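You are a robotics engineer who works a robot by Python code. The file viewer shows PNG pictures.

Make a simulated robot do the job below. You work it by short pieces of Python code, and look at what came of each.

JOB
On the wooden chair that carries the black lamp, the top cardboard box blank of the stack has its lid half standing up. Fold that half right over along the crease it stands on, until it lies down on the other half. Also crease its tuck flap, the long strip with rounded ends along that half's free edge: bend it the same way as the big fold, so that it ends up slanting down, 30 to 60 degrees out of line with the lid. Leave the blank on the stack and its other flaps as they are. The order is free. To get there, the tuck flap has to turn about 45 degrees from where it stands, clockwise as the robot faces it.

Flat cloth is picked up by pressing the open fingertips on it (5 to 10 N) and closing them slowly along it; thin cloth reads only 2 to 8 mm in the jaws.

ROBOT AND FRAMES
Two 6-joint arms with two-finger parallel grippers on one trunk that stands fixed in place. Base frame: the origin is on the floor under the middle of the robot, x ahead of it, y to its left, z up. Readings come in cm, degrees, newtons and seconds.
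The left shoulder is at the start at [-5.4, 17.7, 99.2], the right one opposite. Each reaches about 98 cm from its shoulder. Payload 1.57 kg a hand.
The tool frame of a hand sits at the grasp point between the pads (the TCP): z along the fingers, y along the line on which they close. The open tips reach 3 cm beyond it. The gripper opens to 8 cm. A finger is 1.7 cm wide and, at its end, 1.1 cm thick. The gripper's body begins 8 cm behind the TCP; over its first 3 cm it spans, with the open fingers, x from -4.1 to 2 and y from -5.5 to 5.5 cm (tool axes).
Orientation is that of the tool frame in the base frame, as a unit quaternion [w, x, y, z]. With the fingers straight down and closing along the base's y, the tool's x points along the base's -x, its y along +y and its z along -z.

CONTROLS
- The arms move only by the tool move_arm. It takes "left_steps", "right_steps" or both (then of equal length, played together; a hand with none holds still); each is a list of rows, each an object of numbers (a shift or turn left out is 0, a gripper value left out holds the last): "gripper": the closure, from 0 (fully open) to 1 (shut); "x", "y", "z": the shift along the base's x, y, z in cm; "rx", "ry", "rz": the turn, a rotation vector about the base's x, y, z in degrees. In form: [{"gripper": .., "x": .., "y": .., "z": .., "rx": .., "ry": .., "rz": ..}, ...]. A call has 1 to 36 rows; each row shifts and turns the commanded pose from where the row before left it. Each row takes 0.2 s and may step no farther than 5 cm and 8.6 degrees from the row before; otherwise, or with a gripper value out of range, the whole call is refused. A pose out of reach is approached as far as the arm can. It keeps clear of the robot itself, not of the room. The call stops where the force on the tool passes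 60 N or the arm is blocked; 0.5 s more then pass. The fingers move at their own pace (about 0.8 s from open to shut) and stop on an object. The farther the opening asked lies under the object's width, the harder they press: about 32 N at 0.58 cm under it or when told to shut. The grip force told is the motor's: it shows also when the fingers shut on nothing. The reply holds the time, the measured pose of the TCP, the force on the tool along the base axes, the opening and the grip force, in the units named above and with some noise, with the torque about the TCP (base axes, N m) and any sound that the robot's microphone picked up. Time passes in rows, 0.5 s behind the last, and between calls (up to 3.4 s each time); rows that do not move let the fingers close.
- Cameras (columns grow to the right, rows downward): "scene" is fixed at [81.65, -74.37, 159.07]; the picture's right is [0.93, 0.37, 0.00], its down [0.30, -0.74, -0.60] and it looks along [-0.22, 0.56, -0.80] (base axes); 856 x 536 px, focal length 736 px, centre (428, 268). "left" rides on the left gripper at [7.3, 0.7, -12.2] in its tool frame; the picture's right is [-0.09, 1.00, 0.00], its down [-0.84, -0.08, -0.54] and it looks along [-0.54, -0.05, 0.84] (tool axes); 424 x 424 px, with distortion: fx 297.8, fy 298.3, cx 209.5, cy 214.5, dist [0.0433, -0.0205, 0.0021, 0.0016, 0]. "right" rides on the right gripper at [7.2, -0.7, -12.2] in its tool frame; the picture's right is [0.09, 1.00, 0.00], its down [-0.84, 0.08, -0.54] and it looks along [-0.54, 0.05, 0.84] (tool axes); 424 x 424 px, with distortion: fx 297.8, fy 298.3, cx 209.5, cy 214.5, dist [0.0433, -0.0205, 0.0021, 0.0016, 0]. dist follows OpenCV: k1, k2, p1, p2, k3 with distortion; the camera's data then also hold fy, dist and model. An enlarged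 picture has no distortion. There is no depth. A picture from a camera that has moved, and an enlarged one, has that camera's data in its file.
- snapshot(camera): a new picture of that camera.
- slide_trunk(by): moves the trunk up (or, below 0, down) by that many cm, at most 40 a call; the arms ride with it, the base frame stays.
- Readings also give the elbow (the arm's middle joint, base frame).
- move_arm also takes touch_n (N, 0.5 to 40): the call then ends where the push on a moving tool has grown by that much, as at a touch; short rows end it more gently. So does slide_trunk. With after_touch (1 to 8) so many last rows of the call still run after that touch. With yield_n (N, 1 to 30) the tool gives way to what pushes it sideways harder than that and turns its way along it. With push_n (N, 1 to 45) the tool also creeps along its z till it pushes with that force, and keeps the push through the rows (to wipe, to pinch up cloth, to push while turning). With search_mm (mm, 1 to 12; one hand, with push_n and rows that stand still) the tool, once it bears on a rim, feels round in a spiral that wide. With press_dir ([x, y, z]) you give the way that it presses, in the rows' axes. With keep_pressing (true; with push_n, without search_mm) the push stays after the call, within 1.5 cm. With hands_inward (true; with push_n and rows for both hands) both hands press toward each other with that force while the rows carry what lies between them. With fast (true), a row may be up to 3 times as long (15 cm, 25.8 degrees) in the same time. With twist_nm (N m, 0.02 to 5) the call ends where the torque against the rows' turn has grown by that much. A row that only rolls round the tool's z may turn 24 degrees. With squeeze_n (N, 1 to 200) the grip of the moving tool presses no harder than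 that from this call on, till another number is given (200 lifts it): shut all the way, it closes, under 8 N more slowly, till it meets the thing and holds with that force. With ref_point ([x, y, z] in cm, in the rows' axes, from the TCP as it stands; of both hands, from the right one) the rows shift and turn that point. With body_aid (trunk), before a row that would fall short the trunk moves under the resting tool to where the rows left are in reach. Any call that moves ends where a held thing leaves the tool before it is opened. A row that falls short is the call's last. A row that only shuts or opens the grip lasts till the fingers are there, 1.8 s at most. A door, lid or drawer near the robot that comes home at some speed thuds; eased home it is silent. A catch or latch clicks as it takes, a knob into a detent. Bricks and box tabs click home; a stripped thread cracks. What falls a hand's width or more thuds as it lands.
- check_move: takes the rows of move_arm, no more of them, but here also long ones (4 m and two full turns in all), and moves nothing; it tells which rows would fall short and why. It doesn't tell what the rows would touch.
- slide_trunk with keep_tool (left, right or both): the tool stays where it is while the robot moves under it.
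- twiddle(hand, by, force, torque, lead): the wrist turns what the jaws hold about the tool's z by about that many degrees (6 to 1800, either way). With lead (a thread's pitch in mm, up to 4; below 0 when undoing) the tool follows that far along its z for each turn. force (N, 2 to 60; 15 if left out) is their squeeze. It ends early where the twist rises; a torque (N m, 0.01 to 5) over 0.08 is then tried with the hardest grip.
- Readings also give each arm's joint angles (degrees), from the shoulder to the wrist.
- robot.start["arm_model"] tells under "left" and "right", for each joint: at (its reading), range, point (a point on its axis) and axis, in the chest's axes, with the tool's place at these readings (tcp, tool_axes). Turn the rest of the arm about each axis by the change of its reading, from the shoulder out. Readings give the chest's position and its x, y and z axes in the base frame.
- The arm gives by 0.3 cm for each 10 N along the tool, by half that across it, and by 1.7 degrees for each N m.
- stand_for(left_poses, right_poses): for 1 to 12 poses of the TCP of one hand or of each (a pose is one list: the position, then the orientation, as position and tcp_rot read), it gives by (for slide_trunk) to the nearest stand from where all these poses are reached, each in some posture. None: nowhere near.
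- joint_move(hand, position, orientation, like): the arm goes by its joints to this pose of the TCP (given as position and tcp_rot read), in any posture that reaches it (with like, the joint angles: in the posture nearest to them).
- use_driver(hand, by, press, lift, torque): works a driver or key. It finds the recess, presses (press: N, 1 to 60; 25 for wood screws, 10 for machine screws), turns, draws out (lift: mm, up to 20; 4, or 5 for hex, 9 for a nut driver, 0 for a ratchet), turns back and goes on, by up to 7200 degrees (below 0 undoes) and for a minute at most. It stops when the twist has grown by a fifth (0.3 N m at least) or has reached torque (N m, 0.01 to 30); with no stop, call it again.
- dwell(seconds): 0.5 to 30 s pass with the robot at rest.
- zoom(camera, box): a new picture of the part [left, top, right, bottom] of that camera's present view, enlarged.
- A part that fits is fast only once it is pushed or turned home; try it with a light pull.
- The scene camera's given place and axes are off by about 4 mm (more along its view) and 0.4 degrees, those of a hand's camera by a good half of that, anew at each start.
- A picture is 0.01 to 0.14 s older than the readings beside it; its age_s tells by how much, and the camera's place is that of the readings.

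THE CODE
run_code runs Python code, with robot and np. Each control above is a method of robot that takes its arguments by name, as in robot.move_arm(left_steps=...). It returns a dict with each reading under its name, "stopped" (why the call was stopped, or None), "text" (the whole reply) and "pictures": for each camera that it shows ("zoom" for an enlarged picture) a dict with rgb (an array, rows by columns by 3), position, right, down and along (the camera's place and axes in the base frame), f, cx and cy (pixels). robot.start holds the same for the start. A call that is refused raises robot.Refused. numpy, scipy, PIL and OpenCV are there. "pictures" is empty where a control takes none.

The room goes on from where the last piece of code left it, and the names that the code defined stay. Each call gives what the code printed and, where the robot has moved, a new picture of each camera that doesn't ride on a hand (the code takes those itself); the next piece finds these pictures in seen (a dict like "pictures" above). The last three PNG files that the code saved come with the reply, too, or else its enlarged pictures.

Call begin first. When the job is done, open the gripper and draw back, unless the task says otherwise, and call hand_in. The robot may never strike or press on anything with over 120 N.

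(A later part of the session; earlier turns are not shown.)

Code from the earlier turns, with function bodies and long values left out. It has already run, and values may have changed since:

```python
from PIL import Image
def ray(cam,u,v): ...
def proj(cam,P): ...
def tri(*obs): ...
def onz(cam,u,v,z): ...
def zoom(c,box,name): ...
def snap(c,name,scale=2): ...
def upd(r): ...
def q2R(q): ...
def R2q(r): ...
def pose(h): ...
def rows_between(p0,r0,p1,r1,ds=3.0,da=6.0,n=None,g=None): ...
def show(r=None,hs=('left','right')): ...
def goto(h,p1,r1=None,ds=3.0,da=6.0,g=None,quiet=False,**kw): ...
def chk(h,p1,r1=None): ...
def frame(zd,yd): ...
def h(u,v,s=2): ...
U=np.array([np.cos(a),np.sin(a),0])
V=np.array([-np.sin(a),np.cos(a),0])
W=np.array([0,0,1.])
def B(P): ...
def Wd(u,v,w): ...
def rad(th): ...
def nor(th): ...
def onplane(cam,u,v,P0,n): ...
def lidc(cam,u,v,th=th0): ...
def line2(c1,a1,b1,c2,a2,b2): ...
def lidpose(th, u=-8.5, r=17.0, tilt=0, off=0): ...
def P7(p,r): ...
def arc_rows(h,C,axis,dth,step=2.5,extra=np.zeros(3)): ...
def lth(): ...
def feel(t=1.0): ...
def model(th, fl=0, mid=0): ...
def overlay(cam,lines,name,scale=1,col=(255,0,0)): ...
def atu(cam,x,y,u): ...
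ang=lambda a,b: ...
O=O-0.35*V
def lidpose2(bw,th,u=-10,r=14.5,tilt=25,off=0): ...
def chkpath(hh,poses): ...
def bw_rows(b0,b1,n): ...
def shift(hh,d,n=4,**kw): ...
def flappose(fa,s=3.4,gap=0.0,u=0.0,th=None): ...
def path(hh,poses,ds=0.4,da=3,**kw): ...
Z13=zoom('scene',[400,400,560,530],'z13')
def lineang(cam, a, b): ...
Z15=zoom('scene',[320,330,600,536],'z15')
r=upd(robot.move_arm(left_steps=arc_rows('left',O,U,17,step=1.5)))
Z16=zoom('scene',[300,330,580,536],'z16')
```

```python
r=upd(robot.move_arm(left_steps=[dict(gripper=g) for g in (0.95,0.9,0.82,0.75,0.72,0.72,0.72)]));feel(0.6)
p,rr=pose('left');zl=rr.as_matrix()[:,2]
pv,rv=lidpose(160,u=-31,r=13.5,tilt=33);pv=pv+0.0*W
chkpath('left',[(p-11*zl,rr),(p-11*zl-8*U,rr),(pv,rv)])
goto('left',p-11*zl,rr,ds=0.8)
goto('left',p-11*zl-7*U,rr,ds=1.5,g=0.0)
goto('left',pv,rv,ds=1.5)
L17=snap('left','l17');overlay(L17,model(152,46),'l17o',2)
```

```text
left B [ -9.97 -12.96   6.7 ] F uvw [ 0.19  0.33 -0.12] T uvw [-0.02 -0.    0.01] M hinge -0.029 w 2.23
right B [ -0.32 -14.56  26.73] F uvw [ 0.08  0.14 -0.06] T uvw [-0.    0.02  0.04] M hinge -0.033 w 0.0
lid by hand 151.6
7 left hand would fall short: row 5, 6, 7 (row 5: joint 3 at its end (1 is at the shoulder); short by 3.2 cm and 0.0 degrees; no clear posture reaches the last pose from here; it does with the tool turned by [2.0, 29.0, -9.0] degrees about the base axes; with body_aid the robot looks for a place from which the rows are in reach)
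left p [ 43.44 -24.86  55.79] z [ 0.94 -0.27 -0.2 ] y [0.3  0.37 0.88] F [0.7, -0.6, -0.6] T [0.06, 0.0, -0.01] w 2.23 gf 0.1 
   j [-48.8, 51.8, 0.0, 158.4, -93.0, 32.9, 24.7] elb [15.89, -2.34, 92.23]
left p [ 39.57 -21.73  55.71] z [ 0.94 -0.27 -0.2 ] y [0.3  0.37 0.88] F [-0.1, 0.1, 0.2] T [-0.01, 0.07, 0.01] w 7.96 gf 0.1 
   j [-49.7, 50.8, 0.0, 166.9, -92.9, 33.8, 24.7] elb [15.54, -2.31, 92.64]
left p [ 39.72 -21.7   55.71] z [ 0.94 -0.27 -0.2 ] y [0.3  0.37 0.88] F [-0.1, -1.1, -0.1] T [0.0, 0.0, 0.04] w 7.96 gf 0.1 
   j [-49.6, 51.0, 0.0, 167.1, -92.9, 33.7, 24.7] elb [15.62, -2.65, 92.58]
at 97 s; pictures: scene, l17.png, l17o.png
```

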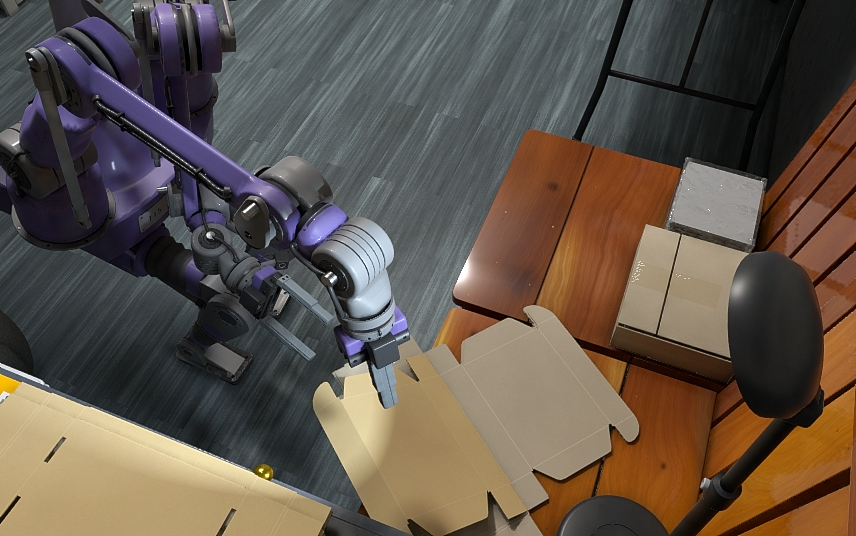

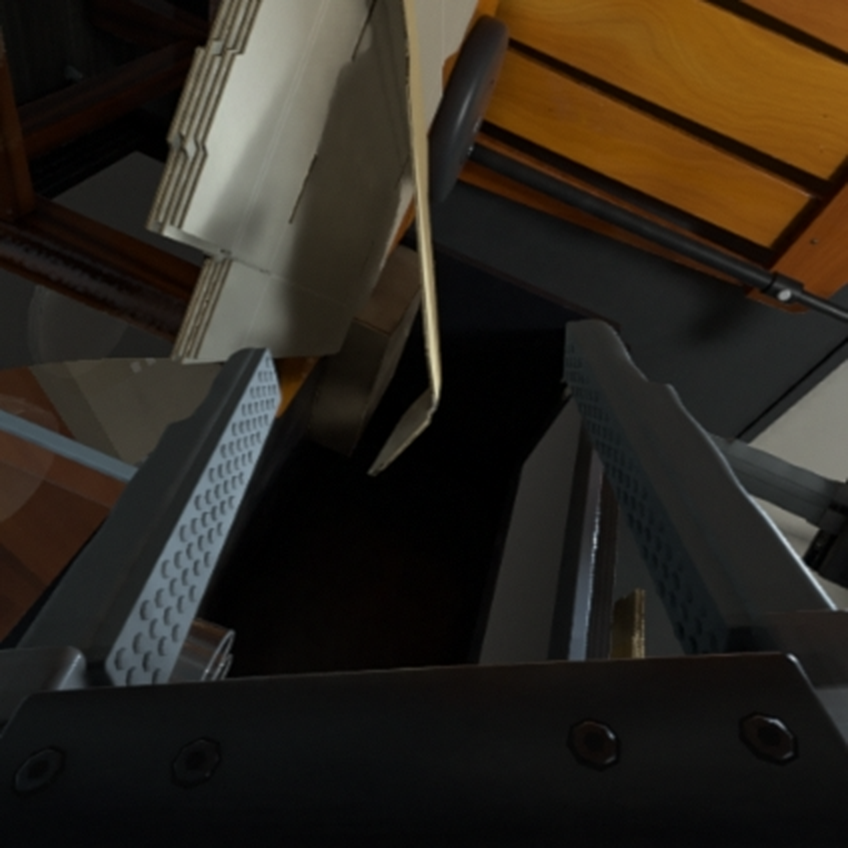

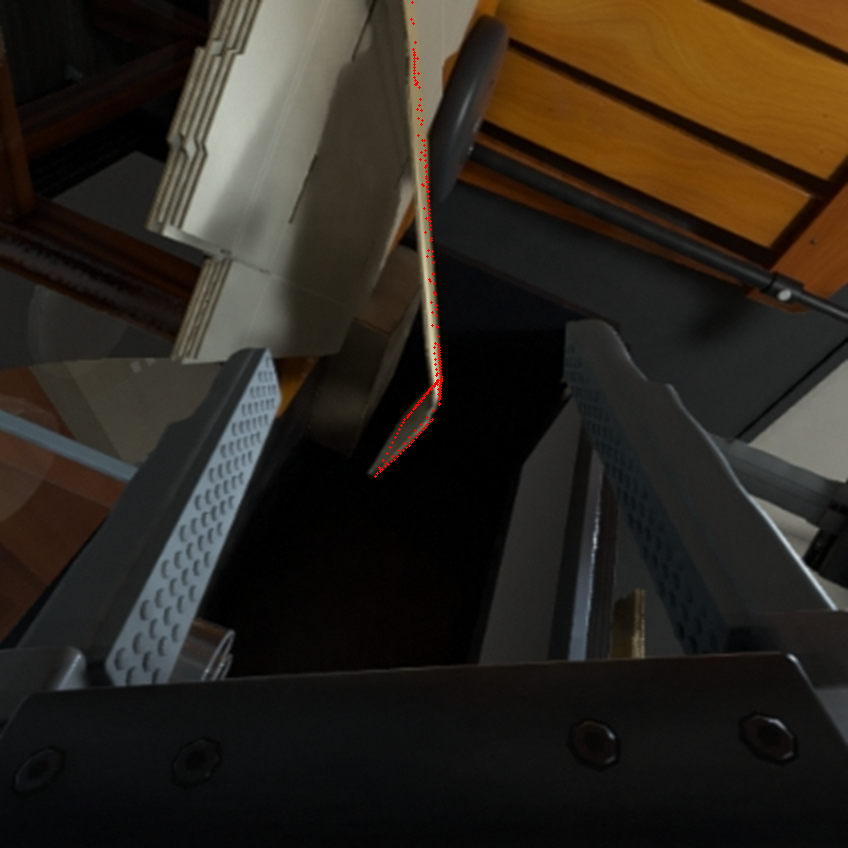

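```python
print(B(pose('left')[0]))
for th,u,r__,tilt,dw in [(170,-25,16,15,1.5),(170,-25,16,25,1.5),(175,-24.5,16,20,1.5),(165,-25,17,20,0),(170,-24.5,14,20,0.5)]:
    p,rr=lidpose(th,u=u,r=r__,tilt=tilt);p=p+dw*W
    print(th,u,r__,tilt,p,B(p),end=' ');chk('left',p,rr)
```

```text
[-24.84 -17.     8.91]
170 -25 16 15 [ 40.37 -20.63  51.08] [-25.   -15.76   4.28] left hand would fall short: row 1, 2, 3 (row 1: joint 3 at its end (1 is at the shoulder); short by 1.5 cm and 7.0 degrees; no clear posture reaches the last pose from here; it does with the tool turned by [12.0, 27.0, -5.0] degrees about the base axes; with body_aid the robot looks for a place from which the rows are in reach)
170 -25 16 25 [ 40.37 -20.63  51.08] [-25.   -15.76   4.28] left hand would fall short: row 1, 2, 3 (row 1: joint 3 at its end (1 is at the shoulder); short by 1.4 cm and 5.0 degrees; no clear posture reaches the last pose from here; it does with the tool turned by [4.0, 12.0, 9.0] degrees about the base axes; with body_aid the robot looks for a place from which the rows are in reach)
175 -24.5 16 20 [ 40.65 -21.08  49.69] [-24.5  -15.94   2.89] left hand would fall short: row 1, 2, 3 (row 1: joint 3 at its end (1 is at the shoulder); short by 1.9 cm and 7.0 degrees; no clear posture reaches the last pose from here; it does with the tool turned by [9.0, 28.0, -2.0] degrees about the base axes; with body_aid the robot looks for a place from which the rows are in reach)
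165 -25 17 20 [ 39.96 -21.15  51.2 ] [-25.   -16.42   4.4 ] left hand would fall short: row 1, 2 (row 1: joint 3 at its end (1 is at the shoulder); short by 2.2 cm and 7.0 degrees; no clear posture reaches the last pose from here; it does with the tool turned by [5.0, 12.0, 8.0] degrees about the base axes; with body_aid the robot looks for a place from which the rows are in reach)
170 -24.5 14 20 [ 41.99 -19.4   49.73] [-24.5  -13.79   2.93] left hand would fall short: row 1, 2, 3 (row 1: joint 3 at its end (1 is at the shoulder); short by 2.1 cm and 6.0 degrees; no clear posture reaches the last pose from here; it does with the tool turned by [9.0, 28.0, -5.0] degrees about the base axes; with body_aid the robot looks for a place from which the rows are in reach)
at 97 s; pictures: scene
```

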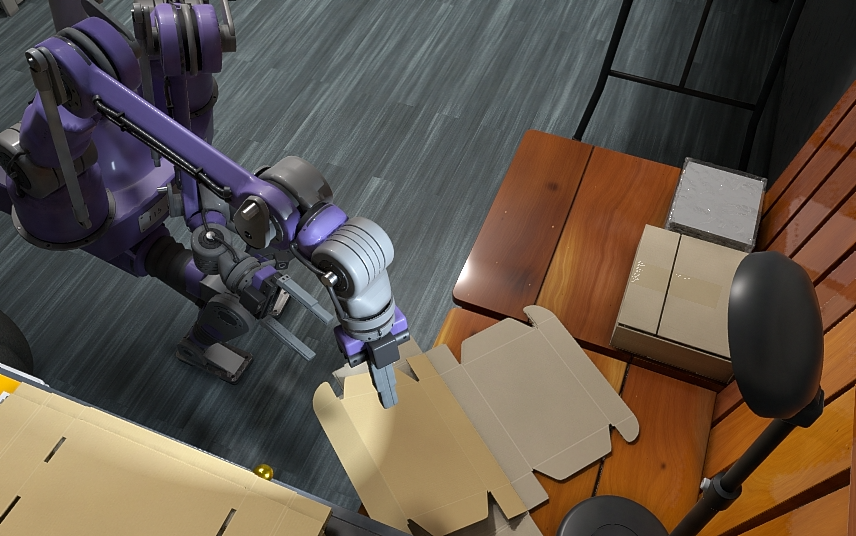

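```python
r=upd(robot.slide_trunk(by=-4,keep_tool='both'));show(r)
for tilt,w_ in [(22,7.0),(22,8.5),(25,7.5)]:
    rv=lidpose(90,tilt=tilt)[1];pv=Wd(-25.5,-15,w_)
    m=rv.as_matrix();print(tilt,w_,'cam',B(pv+m@np.array([7.3,0.7,-12.2])),end=' ');chk('left',pv,rv)
```

```text
left p [ 39.67 -21.66  55.7 ] z [ 0.94 -0.27 -0.2 ] y [0.3  0.37 0.88] F [0.3, 0.4, -0.2] T [-0.01, 0.0, -0.02] w 7.96 gf 0.1 
   j [-51.1, 44.4, 0.0, 163.8, -93.3, 35.3, 24.8] elb [14.6, -0.96, 92.46]
right p [ 60.44 -35.09  73.56] z [ 0.21 -0.16 -0.97] y [0.62 0.78 0.  ] F [0.3, 0.4, 0.2] T [0.01, -0.02, 0.0] w 0.0 gf 25.7 
   j [14.3, 25.8, 0.0, 79.3, -3.1, 62.7, 26.3] elb [15.91, -21.42, 98.55]
22 7.0 cam [-39.55 -14.3    4.8 ] every row is in reach
22 8.5 cam [-39.55 -14.3    6.3 ] every row is in reach
25 7.5 cam [-39.64 -14.3    6.04] every row is in reach
at 99 s; pictures: scene
```

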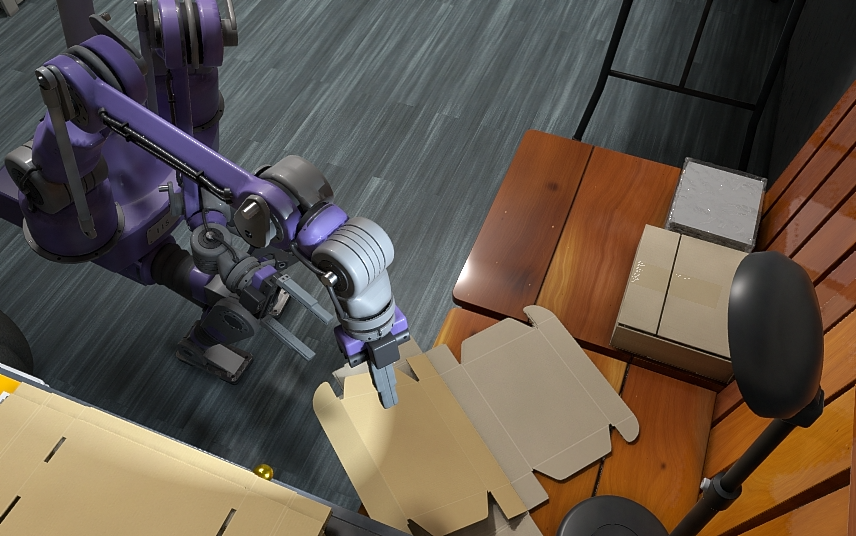

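```python
rv=lidpose(90,tilt=22)[1];pv=Wd(-25.5,-15.5,7.0)
goto('left',pv,rv,ds=1.0,da=3)
rp=frame(np.sin(np.radians(20))*U-np.cos(np.radians(20))*W,V);mp=rp.as_matrix()
def presspose(th,r=4.5,gap=0.0,u=0.0):
    c=O+u*U+r*rad(th)-(0.2+gap)*nor(th)
    return c+1.1*V-0.85*mp[:,0]-3*mp[:,2],rp
pa,_=presspose(152,gap=1.2)
chkpath('right',[(pa+10*W,rp),(pa,rp)]+[presspose(t) for t in (152,160,170,180)])
L18=snap('left','l18')
```

```text
left p [ 40.22 -20.33  53.69] z [ 0.72 -0.58 -0.38] y [ 0.63  0.78 -0.  ] F [0.1, -0.3, -0.2] T [0.0, 0.01, 0.03] w 7.96 gf 0.1 
   j [-38.4, 36.9, 0.0, 162.0, -10.4, 11.4, 1.8] elb [16.8, 4.84, 95.11]
11 every row is in reach
at 103 s; pictures: scene, l18.png
```

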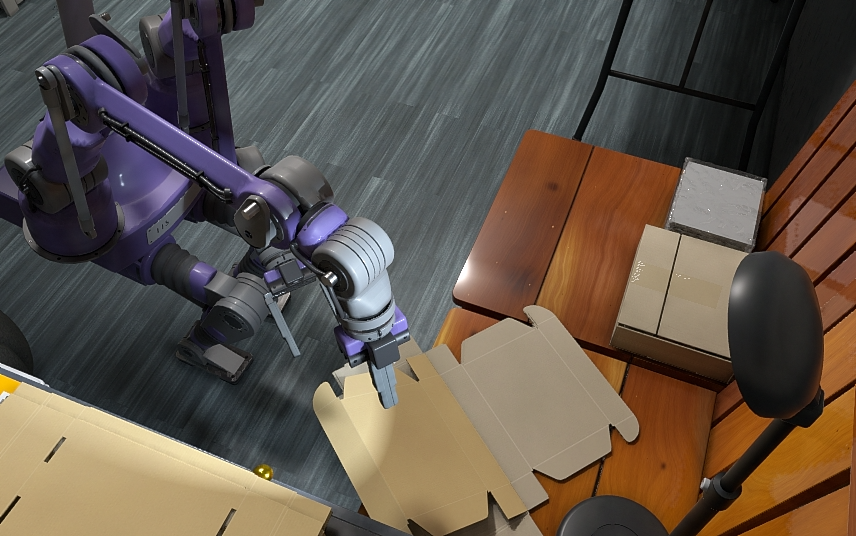

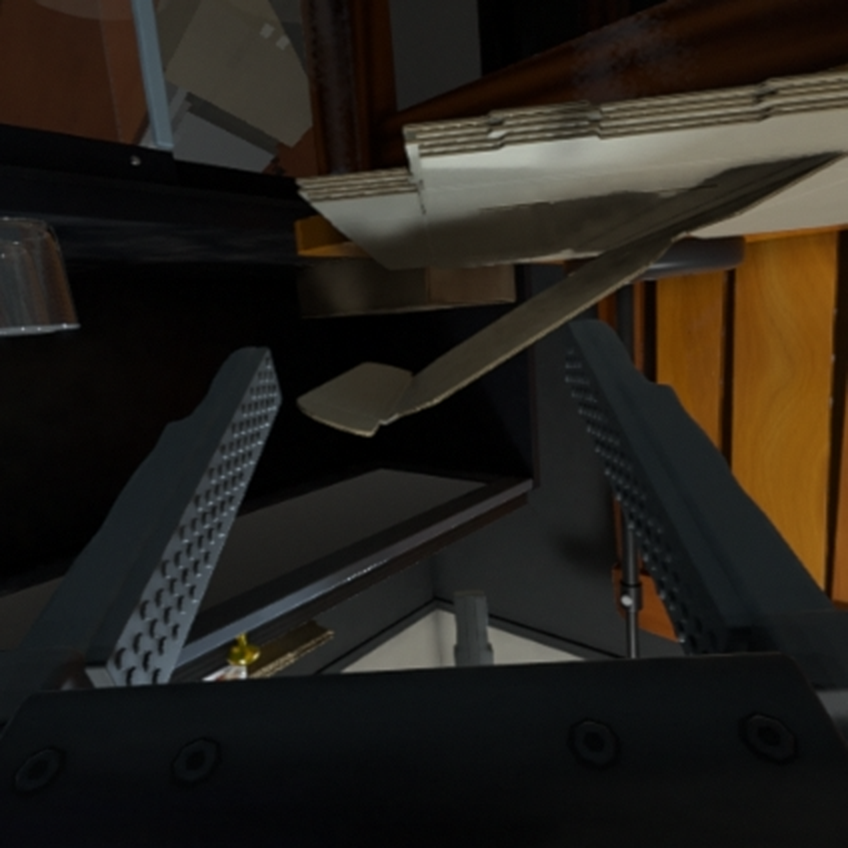

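```python
goto('right',pa+10*W,rp,ds=2);goto('right',pa,rp,ds=1.2)
path('right',[presspose(t) for t in (152,156,160,164,168)],ds=0.12);feel()
def upright(cam,name,scale=2):
    im=Image.fromarray(cam['rgb']).rotate(180);im.resize((im.width*scale,im.height*scale),Image.LANCZOS).save(name+'.png')
L19=snap('left','l19');overlay(L19,model(168,46),'l19',2)
Z17=zoom('scene',[300,330,580,536],'z17')
```

```text
right p [ 68.05 -25.37  63.1 ] z [ 0.26 -0.21 -0.94] y [ 0.62  0.78 -0.01] F [-0.7, 1.0, 0.1] T [-0.01, -0.04, 0.0] w 0.0 gf 25.2 
   j [2.8, 39.5, 0.0, 87.6, -12.5, 60.8, 40.4] elb [21.78, -18.82, 92.74]
right p [ 68.15 -25.56  53.33] z [ 0.28 -0.21 -0.94] y [0.62 0.79 0.01] F [0.6, -0.1, -0.5] T [0.05, -0.03, 0.01] w 0.0 gf 25.0 
   j [2.8, 45.4, 0.0, 100.9, -12.6, 59.8, 40.7] elb [23.98, -18.78, 89.74]
left B [-25.31 -15.62   6.88] F uvw [-0.04 -0.08 -0.3 ] T uvw [-0.03  0.    0.  ] M hinge 0.024 w 7.96
right B [-0.16 -3.1   4.33] F uvw [-0.22 -0.1  -0.17] T uvw [-0.02 -0.01 -0.02] M hinge -0.006 w 0.0
lid by hand 89.9
z17 (536, 856, 3)
at 114 s; pictures: scene, l19.png, z17.png
```

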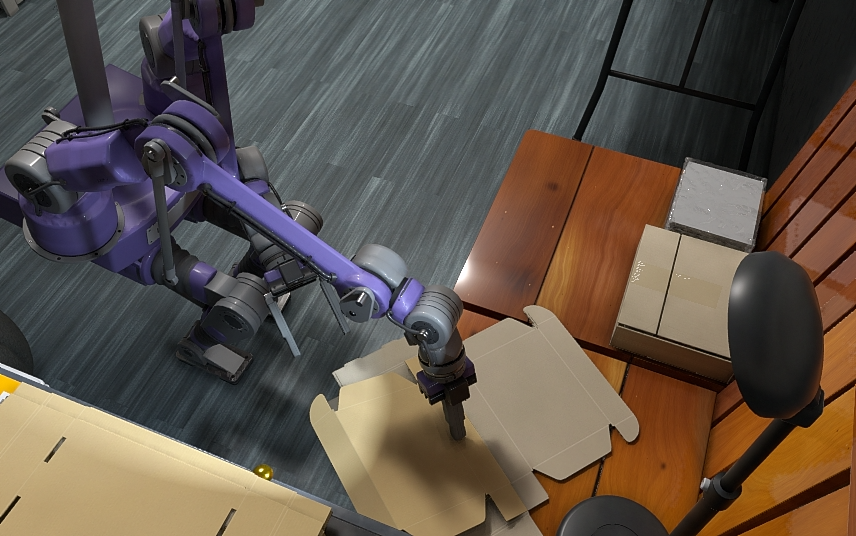

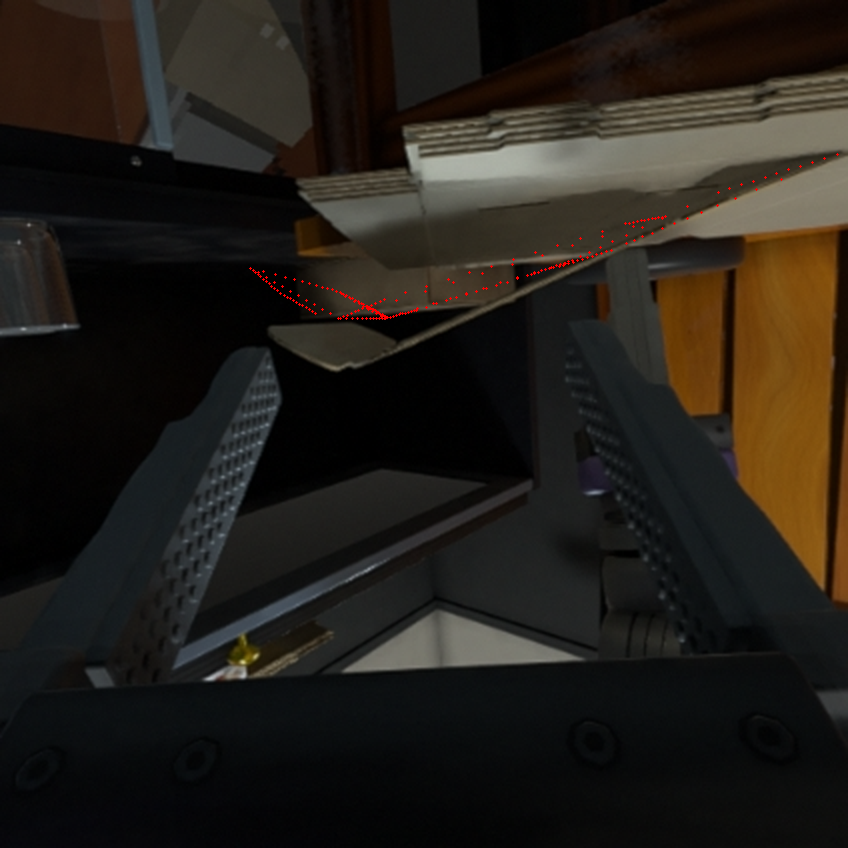

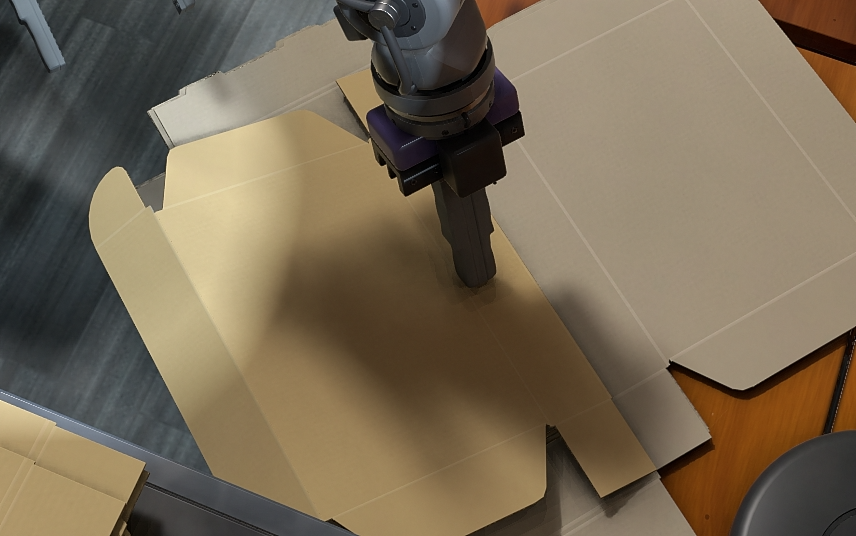

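```python
shift('right',-0.7*W-0.15*V,8,touch_n=5);feel()
L20=snap('left','l20');overlay(L20,model(169,46),'l20',2)
ZL20=zoom('left',[110,50,250,190],'zl20');upright(ZL20,'zl20')
```

```text
left B [-25.31 -15.62   6.89] F uvw [0.14 0.03 0.05] T uvw [-0.02 -0.02  0.02] M hinge -0.034 w 7.96
right B [-0.14 -3.22  3.75] F uvw [ 0.14 -0.29  0.42] T uvw [-0.   -0.01  0.03] M hinge -0.004 w 0.0
lid by hand 89.9
zl20 (424, 424, 3)
at 117 s; pictures: scene, l20.png, zl20.png
```

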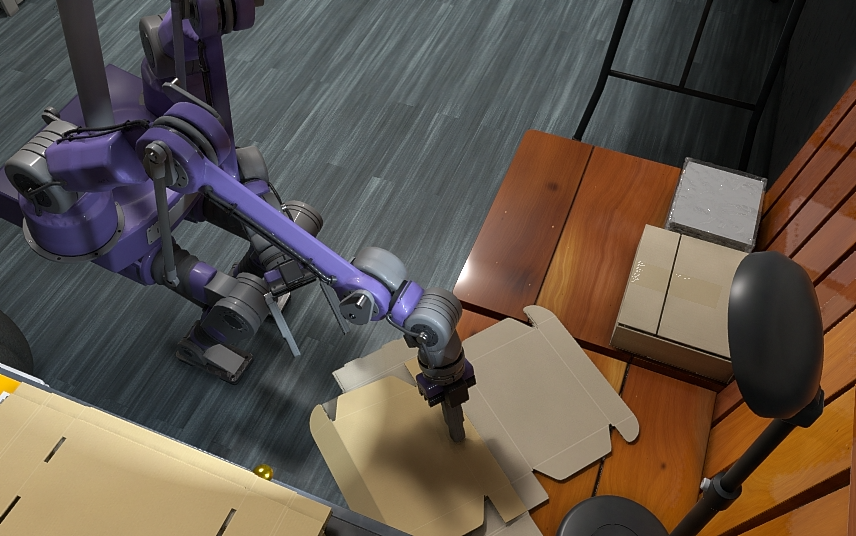

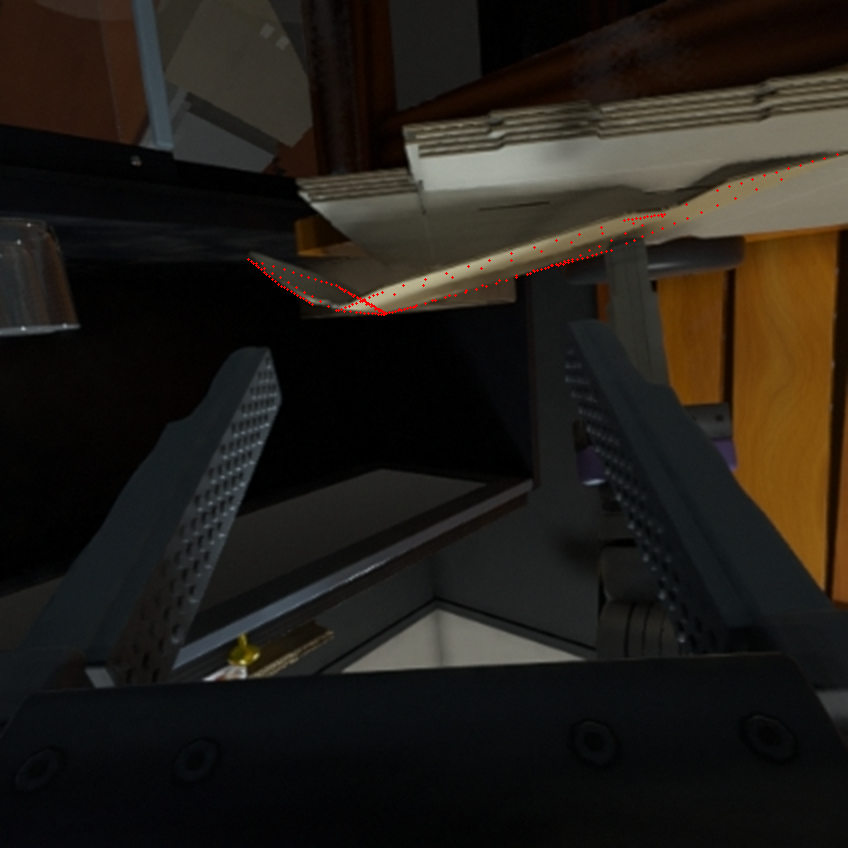

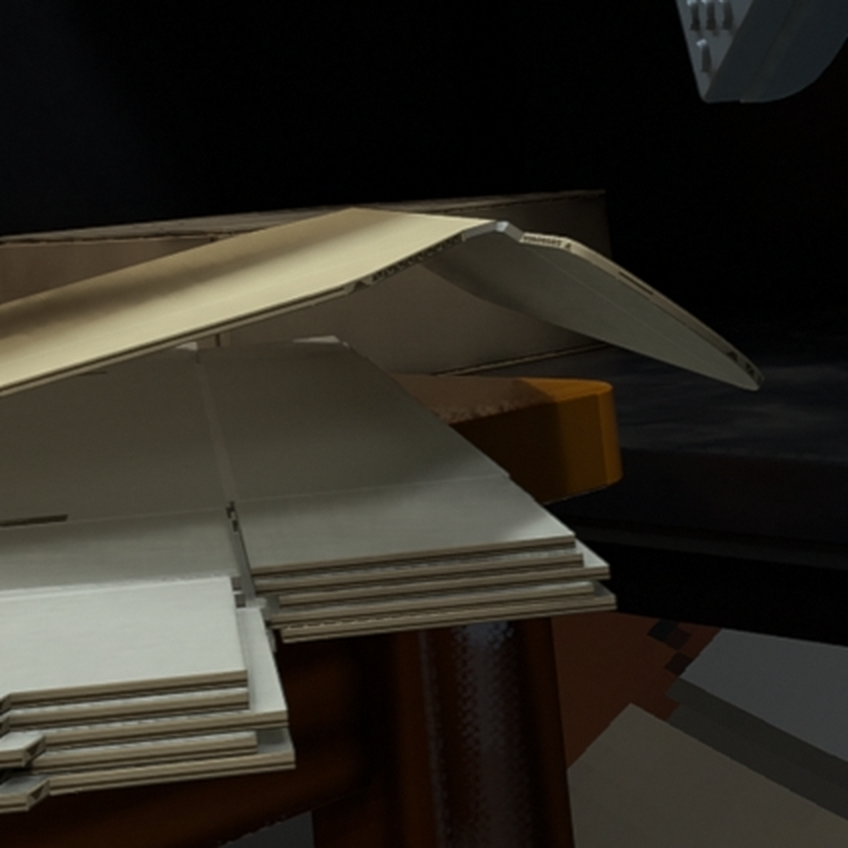

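```python
for i in range(3):
    shift('right',-0.2*W,4,touch_n=5);feel()
    ZZ=zoom('left',[110,50,250,190],'zl21_%d'%i);upright(ZZ,'zl21_%d'%i)
    globals()['ZL21_%d'%i]=ZZ
```

```text
left B [-25.31 -15.62   6.89] F uvw [ 0.14  0.08 -0.11] T uvw [-0.02  0.01  0.01] M hinge -0.009 w 7.96
right B [-0.15 -3.19  3.52] F uvw [ 0.02 -0.39  0.45] T uvw [-0.01  0.01  0.01] M hinge -0.007 w 0.0
lid by hand 89.9
zl21_0 (424, 424, 3)
left B [-25.31 -15.63   6.89] F uvw [-0.44 -0.33  0.16] T uvw [ 0.03 -0.02  0.03] M hinge 0.024 w 7.96
right B [-0.15 -3.13  3.25] F uvw [-0.68 -0.89  1.64] T uvw [-0.05  0.02  0.02] M hinge -0.077 w 0.0
lid by hand 89.9
zl21_1 (424, 424, 3)
left B [-25.31 -15.63   6.89] F uvw [0.43 0.11 0.03] T uvw [0.   0.01 0.02] M hinge -0.011 w 7.96
right B [-0.17 -3.11  3.23] F uvw [ 0.59 -0.09  3.17] T uvw [-0.01 -0.03  0.  ] M hinge -0.107 w 0.0
lid by hand 89.9
zl21_2 (424, 424, 3)
at 123 s; pictures: scene, zl21_0.png, zl21_1.png, zl21_2.png
```

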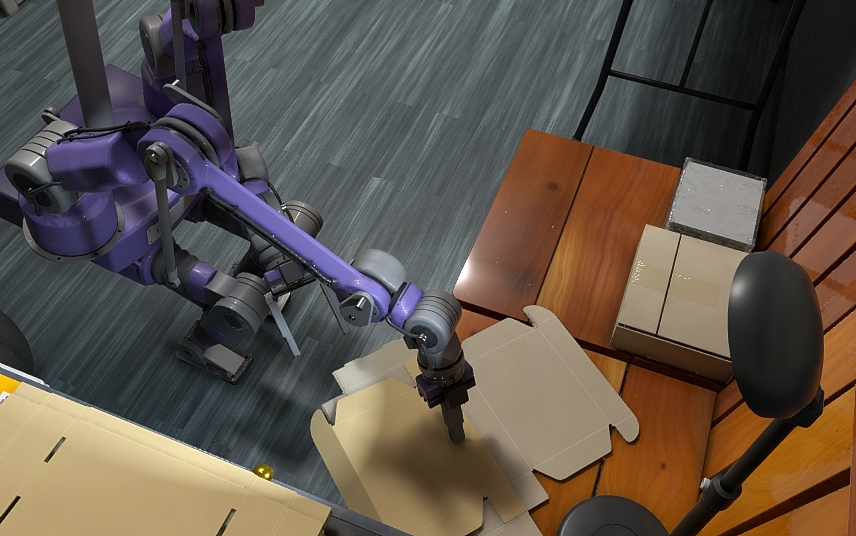

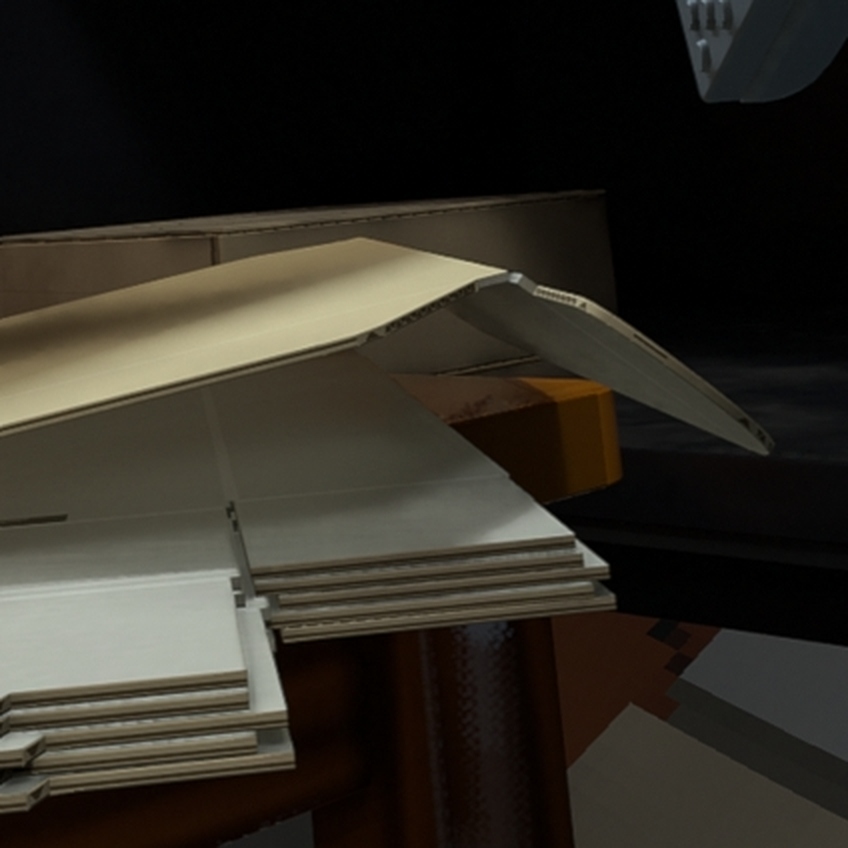

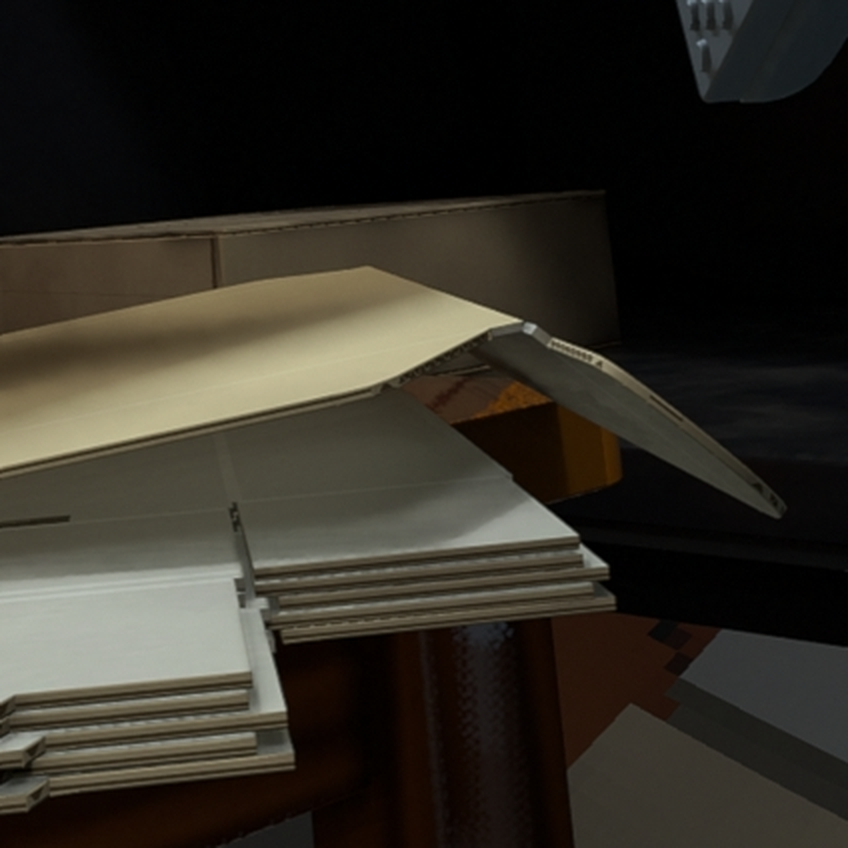

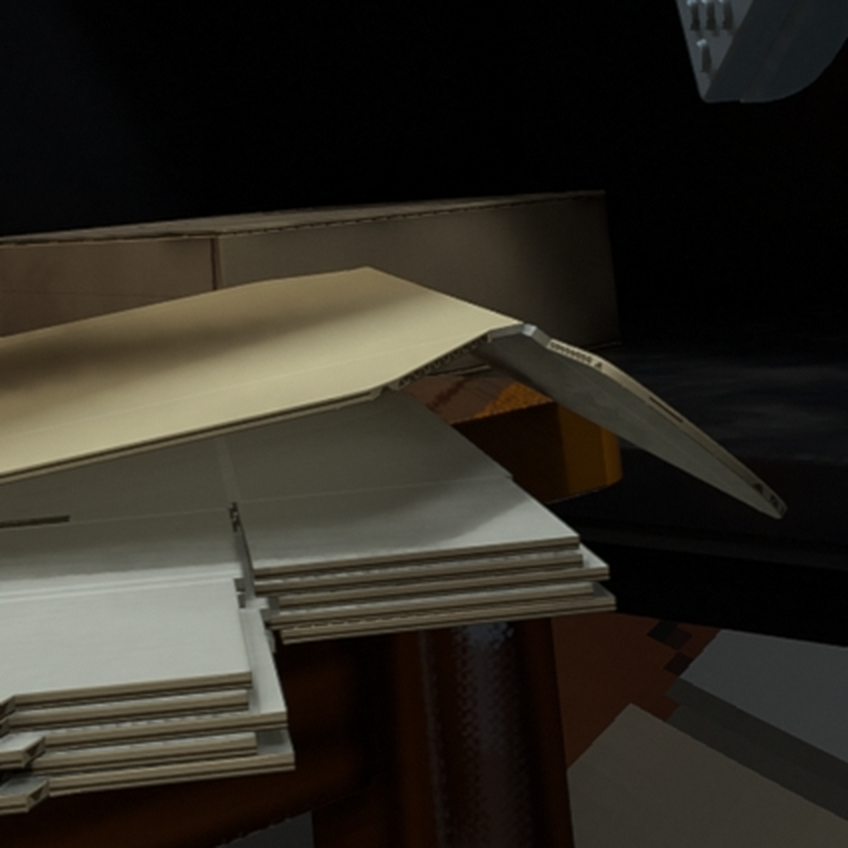

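```python
shift('right',1.5*W,6);shift('right',8*W,4);feel(2)
L22=snap('left','l22')
ZA=zoom('left',[110,50,250,190],'za');upright(ZA,'za')
ZB=zoom('left',[284,10,424,150],'zb');upright(ZB,'zb')
upright(L22,'l22')
```

```text
left B [-25.31 -15.62   6.88] F uvw [-0.04 -0.    0.23] T uvw [-0.01  0.01  0.01] M hinge -0.042 w 7.96
right B [-0.18 -3.07 12.49] F uvw [-0.   -0.09 -0.05] T uvw [ 0.01  0.03 -0.01] M hinge 0.024 w 0.0
lid by hand 89.9
za (424, 424, 3)
zb (424, 424, 3)
at 128 s; pictures: scene, za.png, zb.png, l22.png
```

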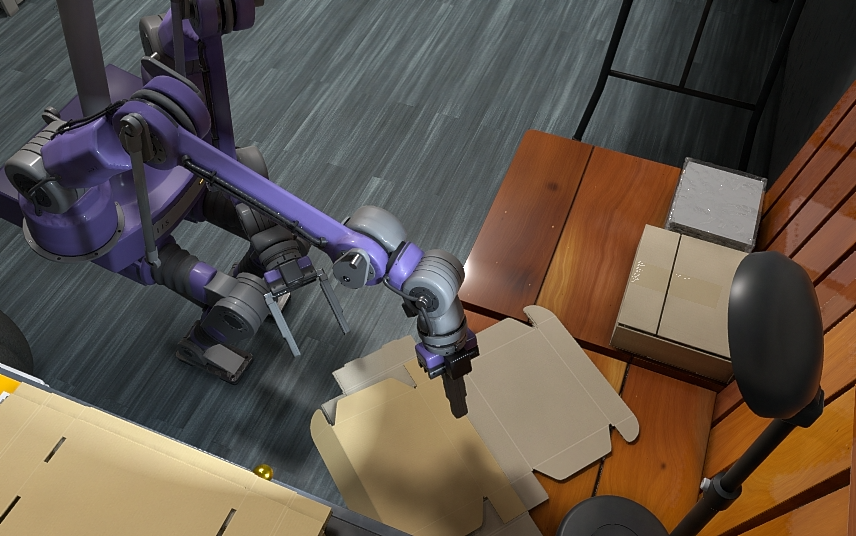

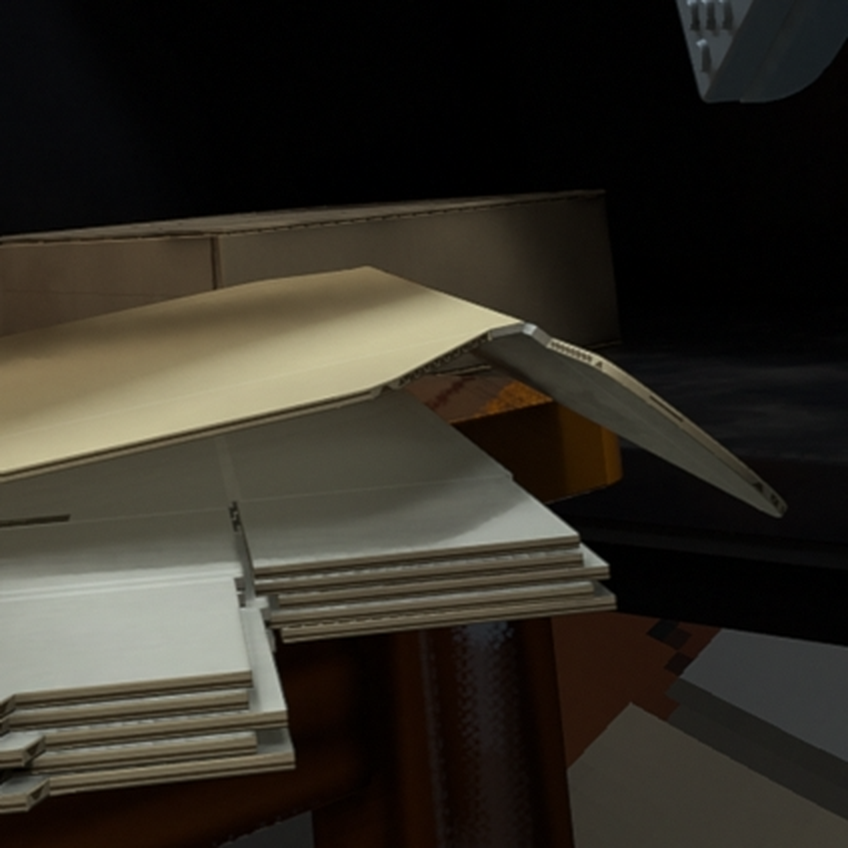

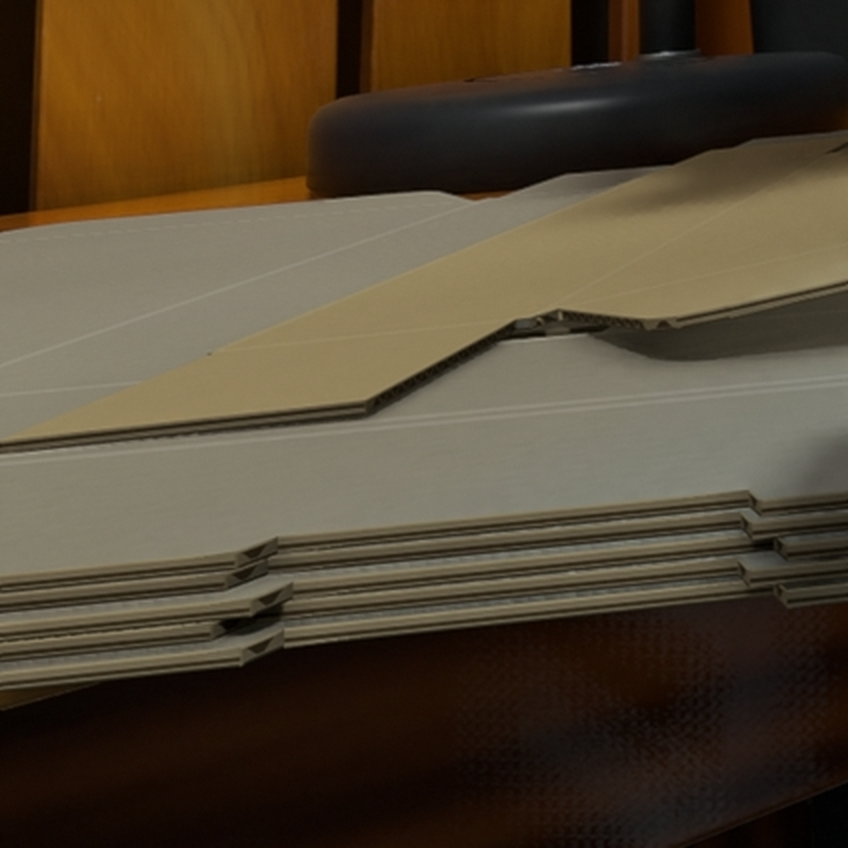

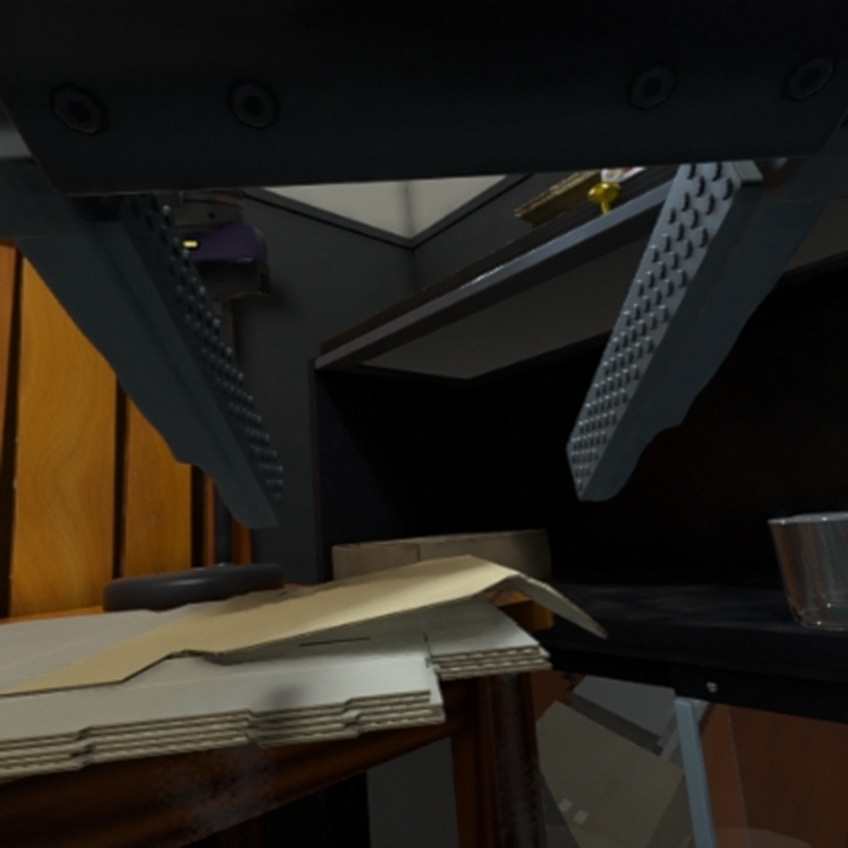

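```python
def up(x,y): return (423-((x+.5)/2-.5),423-((y+.5)/2-.5))
print('base',lineang(ZA,up(255,572),up(580,541)),lineang(ZB,up(280,541),up(750,494)))
print('back wall',lineang(ZB,up(0,445),up(368,405)))
print('lid',lineang(ZA,up(0,474),up(375,390)),lineang(ZB,up(680,322),up(848,284)))
print('flap',lineang(ZA,up(536,327),up(787,508)))
for nm,xy,u_ in [('tuck crease',(525,323),-10.6),('flap tip',(783,514),-11.2),('far crease',(368,267),10.6),('base corner',(580,541),-15.6)]: print(nm,atu(ZA,*up(*xy),u_))
overlay(ZA,model(178.5,46,-5),'zao',2)
```

```text
base 180.02901795854405 179.95255217779334
back wall 179.25673492644557
lid 172.8480437438954 172.7376233056629
flap 220.15227047987773
tuck crease [-10.6  -20.18   2.14]
flap tip [-11.2  -23.65  -0.9 ]
far crease [ 10.6  -20.06   2.1 ]
base corner [-15.6  -19.64  -0.12]
at 128 s; pictures: zao.png
```

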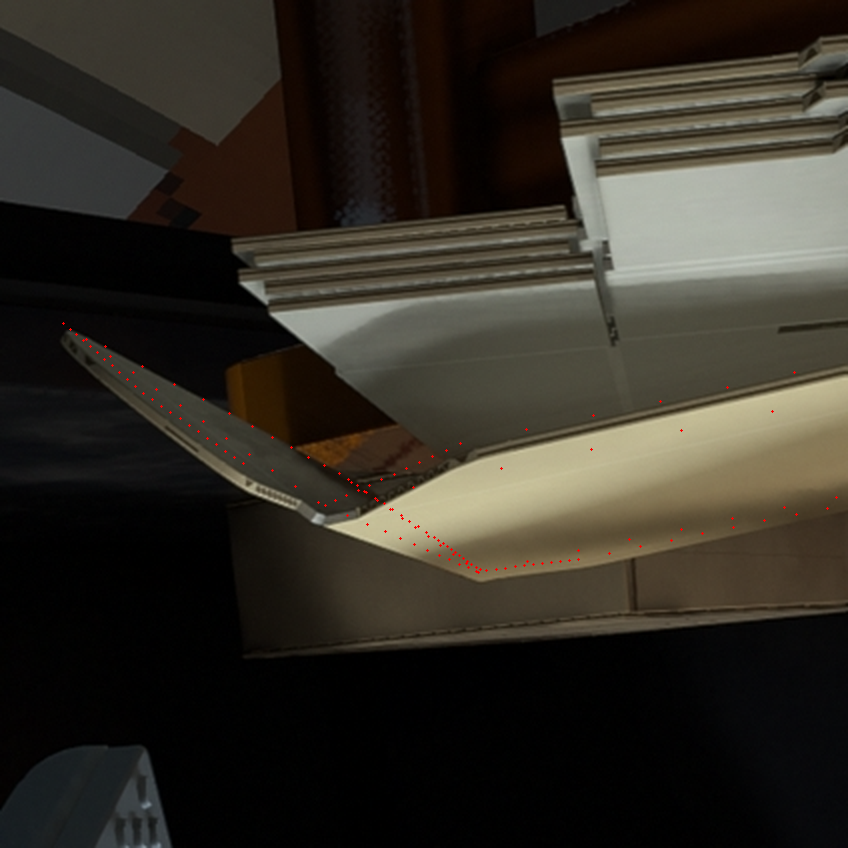

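```python
def lidpress(gap,u=4.0,v=-18.6):
    wsurf=0.25+(abs(v)-4.75)*np.tan(np.radians(7.1))
    c=Wd(u,v,wsurf+gap)
    return c+1.1*V-0.85*mp[:,0]-3*mp[:,2],rp
p1,_=lidpress(6);p2,_=lidpress(0.3)
chkpath('right',[(p1,rp),(p2,rp)])
goto('right',p1,rp,ds=2);goto('right',p2,rp,ds=0.6);feel()
def edgepx(cam):
    # top of lid in upright picture, at a few columns
    a=np.array(Image.fromarray(cam['rgb']).rotate(180)).astype(int)
    out=[]
    for x in (200,220,240):
        col=a[100:220,x].sum(1);out.append(int(np.argmax(col>330))+100)
    return out
print(edgepx(ZA))
for i in range(6):
    shift('right',-0.12*W,2);feel(0.6)
    ZZ=robot.zoom(camera='left',box=[110,50,250,190])['pictures']['zoom'];e=edgepx(ZZ);print(i,e)
    if e[2]-edgepx(ZA)[2]>=7: break
upright(ZZ,'zz')
```

```text
6 every row is in reach
right p [ 61.75 -40.09  57.86] z [ 0.27 -0.21 -0.94] y [ 0.62  0.78 -0.  ] F [0.8, -0.2, -1.1] T [-0.01, -0.02, -0.01] w 0.0 gf 25.2 
   j [16.9, 35.3, 0.0, 102.9, -4.3, 58.0, 24.6] elb [19.72, -23.56, 94.88]
right p [ 61.81 -39.75  52.13] z [ 0.27 -0.22 -0.94] y [ 0.63  0.78 -0.  ] F [0.6, -0.2, 0.0] T [0.01, 0.03, 0.03] w 0.0 gf 25.1 
   j [16.4, 40.5, 0.0, 109.7, -4.7, 58.1, 25.4] elb [21.45, -23.85, 92.5]
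left B [-25.31 -15.62   6.88] F uvw [ 0.06 -0.12 -0.03] T uvw [ 0.01 -0.    0.01] M hinge 0.027 w 7.96
right B [  3.66 -17.33   5.36] F uvw [ 0.08 -0.07 -0.19] T uvw [0.01 0.03 0.03] M hinge 0.047 w 0.0
lid by hand 89.9
[150, 146, 153]
left B [-25.31 -15.62   6.88] F uvw [ 0.29  0.28 -0.13] T uvw [ 0.02 -0.01  0.  ] M hinge 0.021 w 7.96
right B [  3.76 -17.51   5.31] F uvw [0.05 0.44 0.22] T uvw [-0.02 -0.01  0.  ] M hinge -0.077 w 0.0
lid by hand 89.9
0 [170, 166, 163]
at 134 s; pictures: scene, zz.png
```

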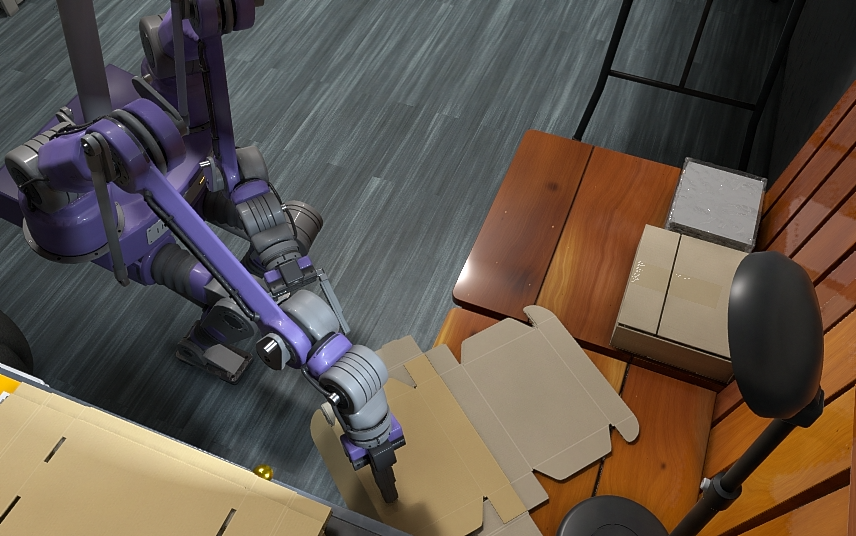

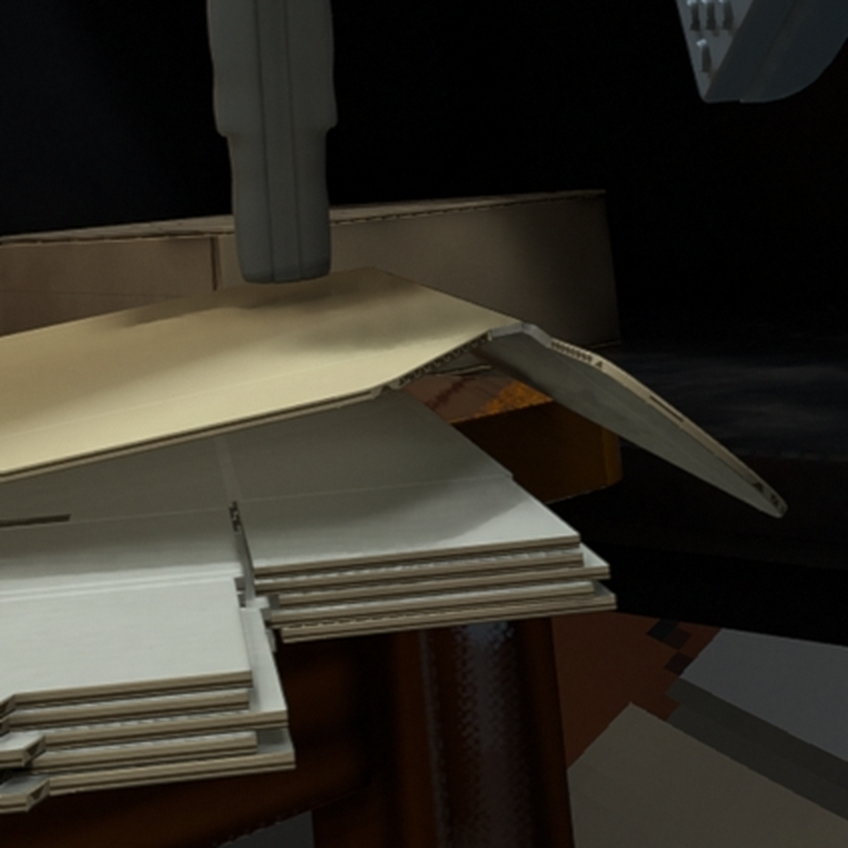

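```python
shift('right',-0.45*W,6,touch_n=6);feel()
ZZ=zoom('left',[110,50,250,190],'zz');upright(ZZ,'zz')
```

```text
left B [-25.31 -15.62   6.89] F uvw [-0.09  0.02 -0.2 ] T uvw [-0.01  0.03  0.02] M hinge 0.019 w 7.96
right B [  3.72 -17.45   5.09] F uvw [0.31 0.   1.67] T uvw [ 0.04 -0.02  0.  ] M hinge -0.251 w 0.0
lid by hand 89.9
zz (424, 424, 3)
at 137 s; pictures: scene, zz.png
```

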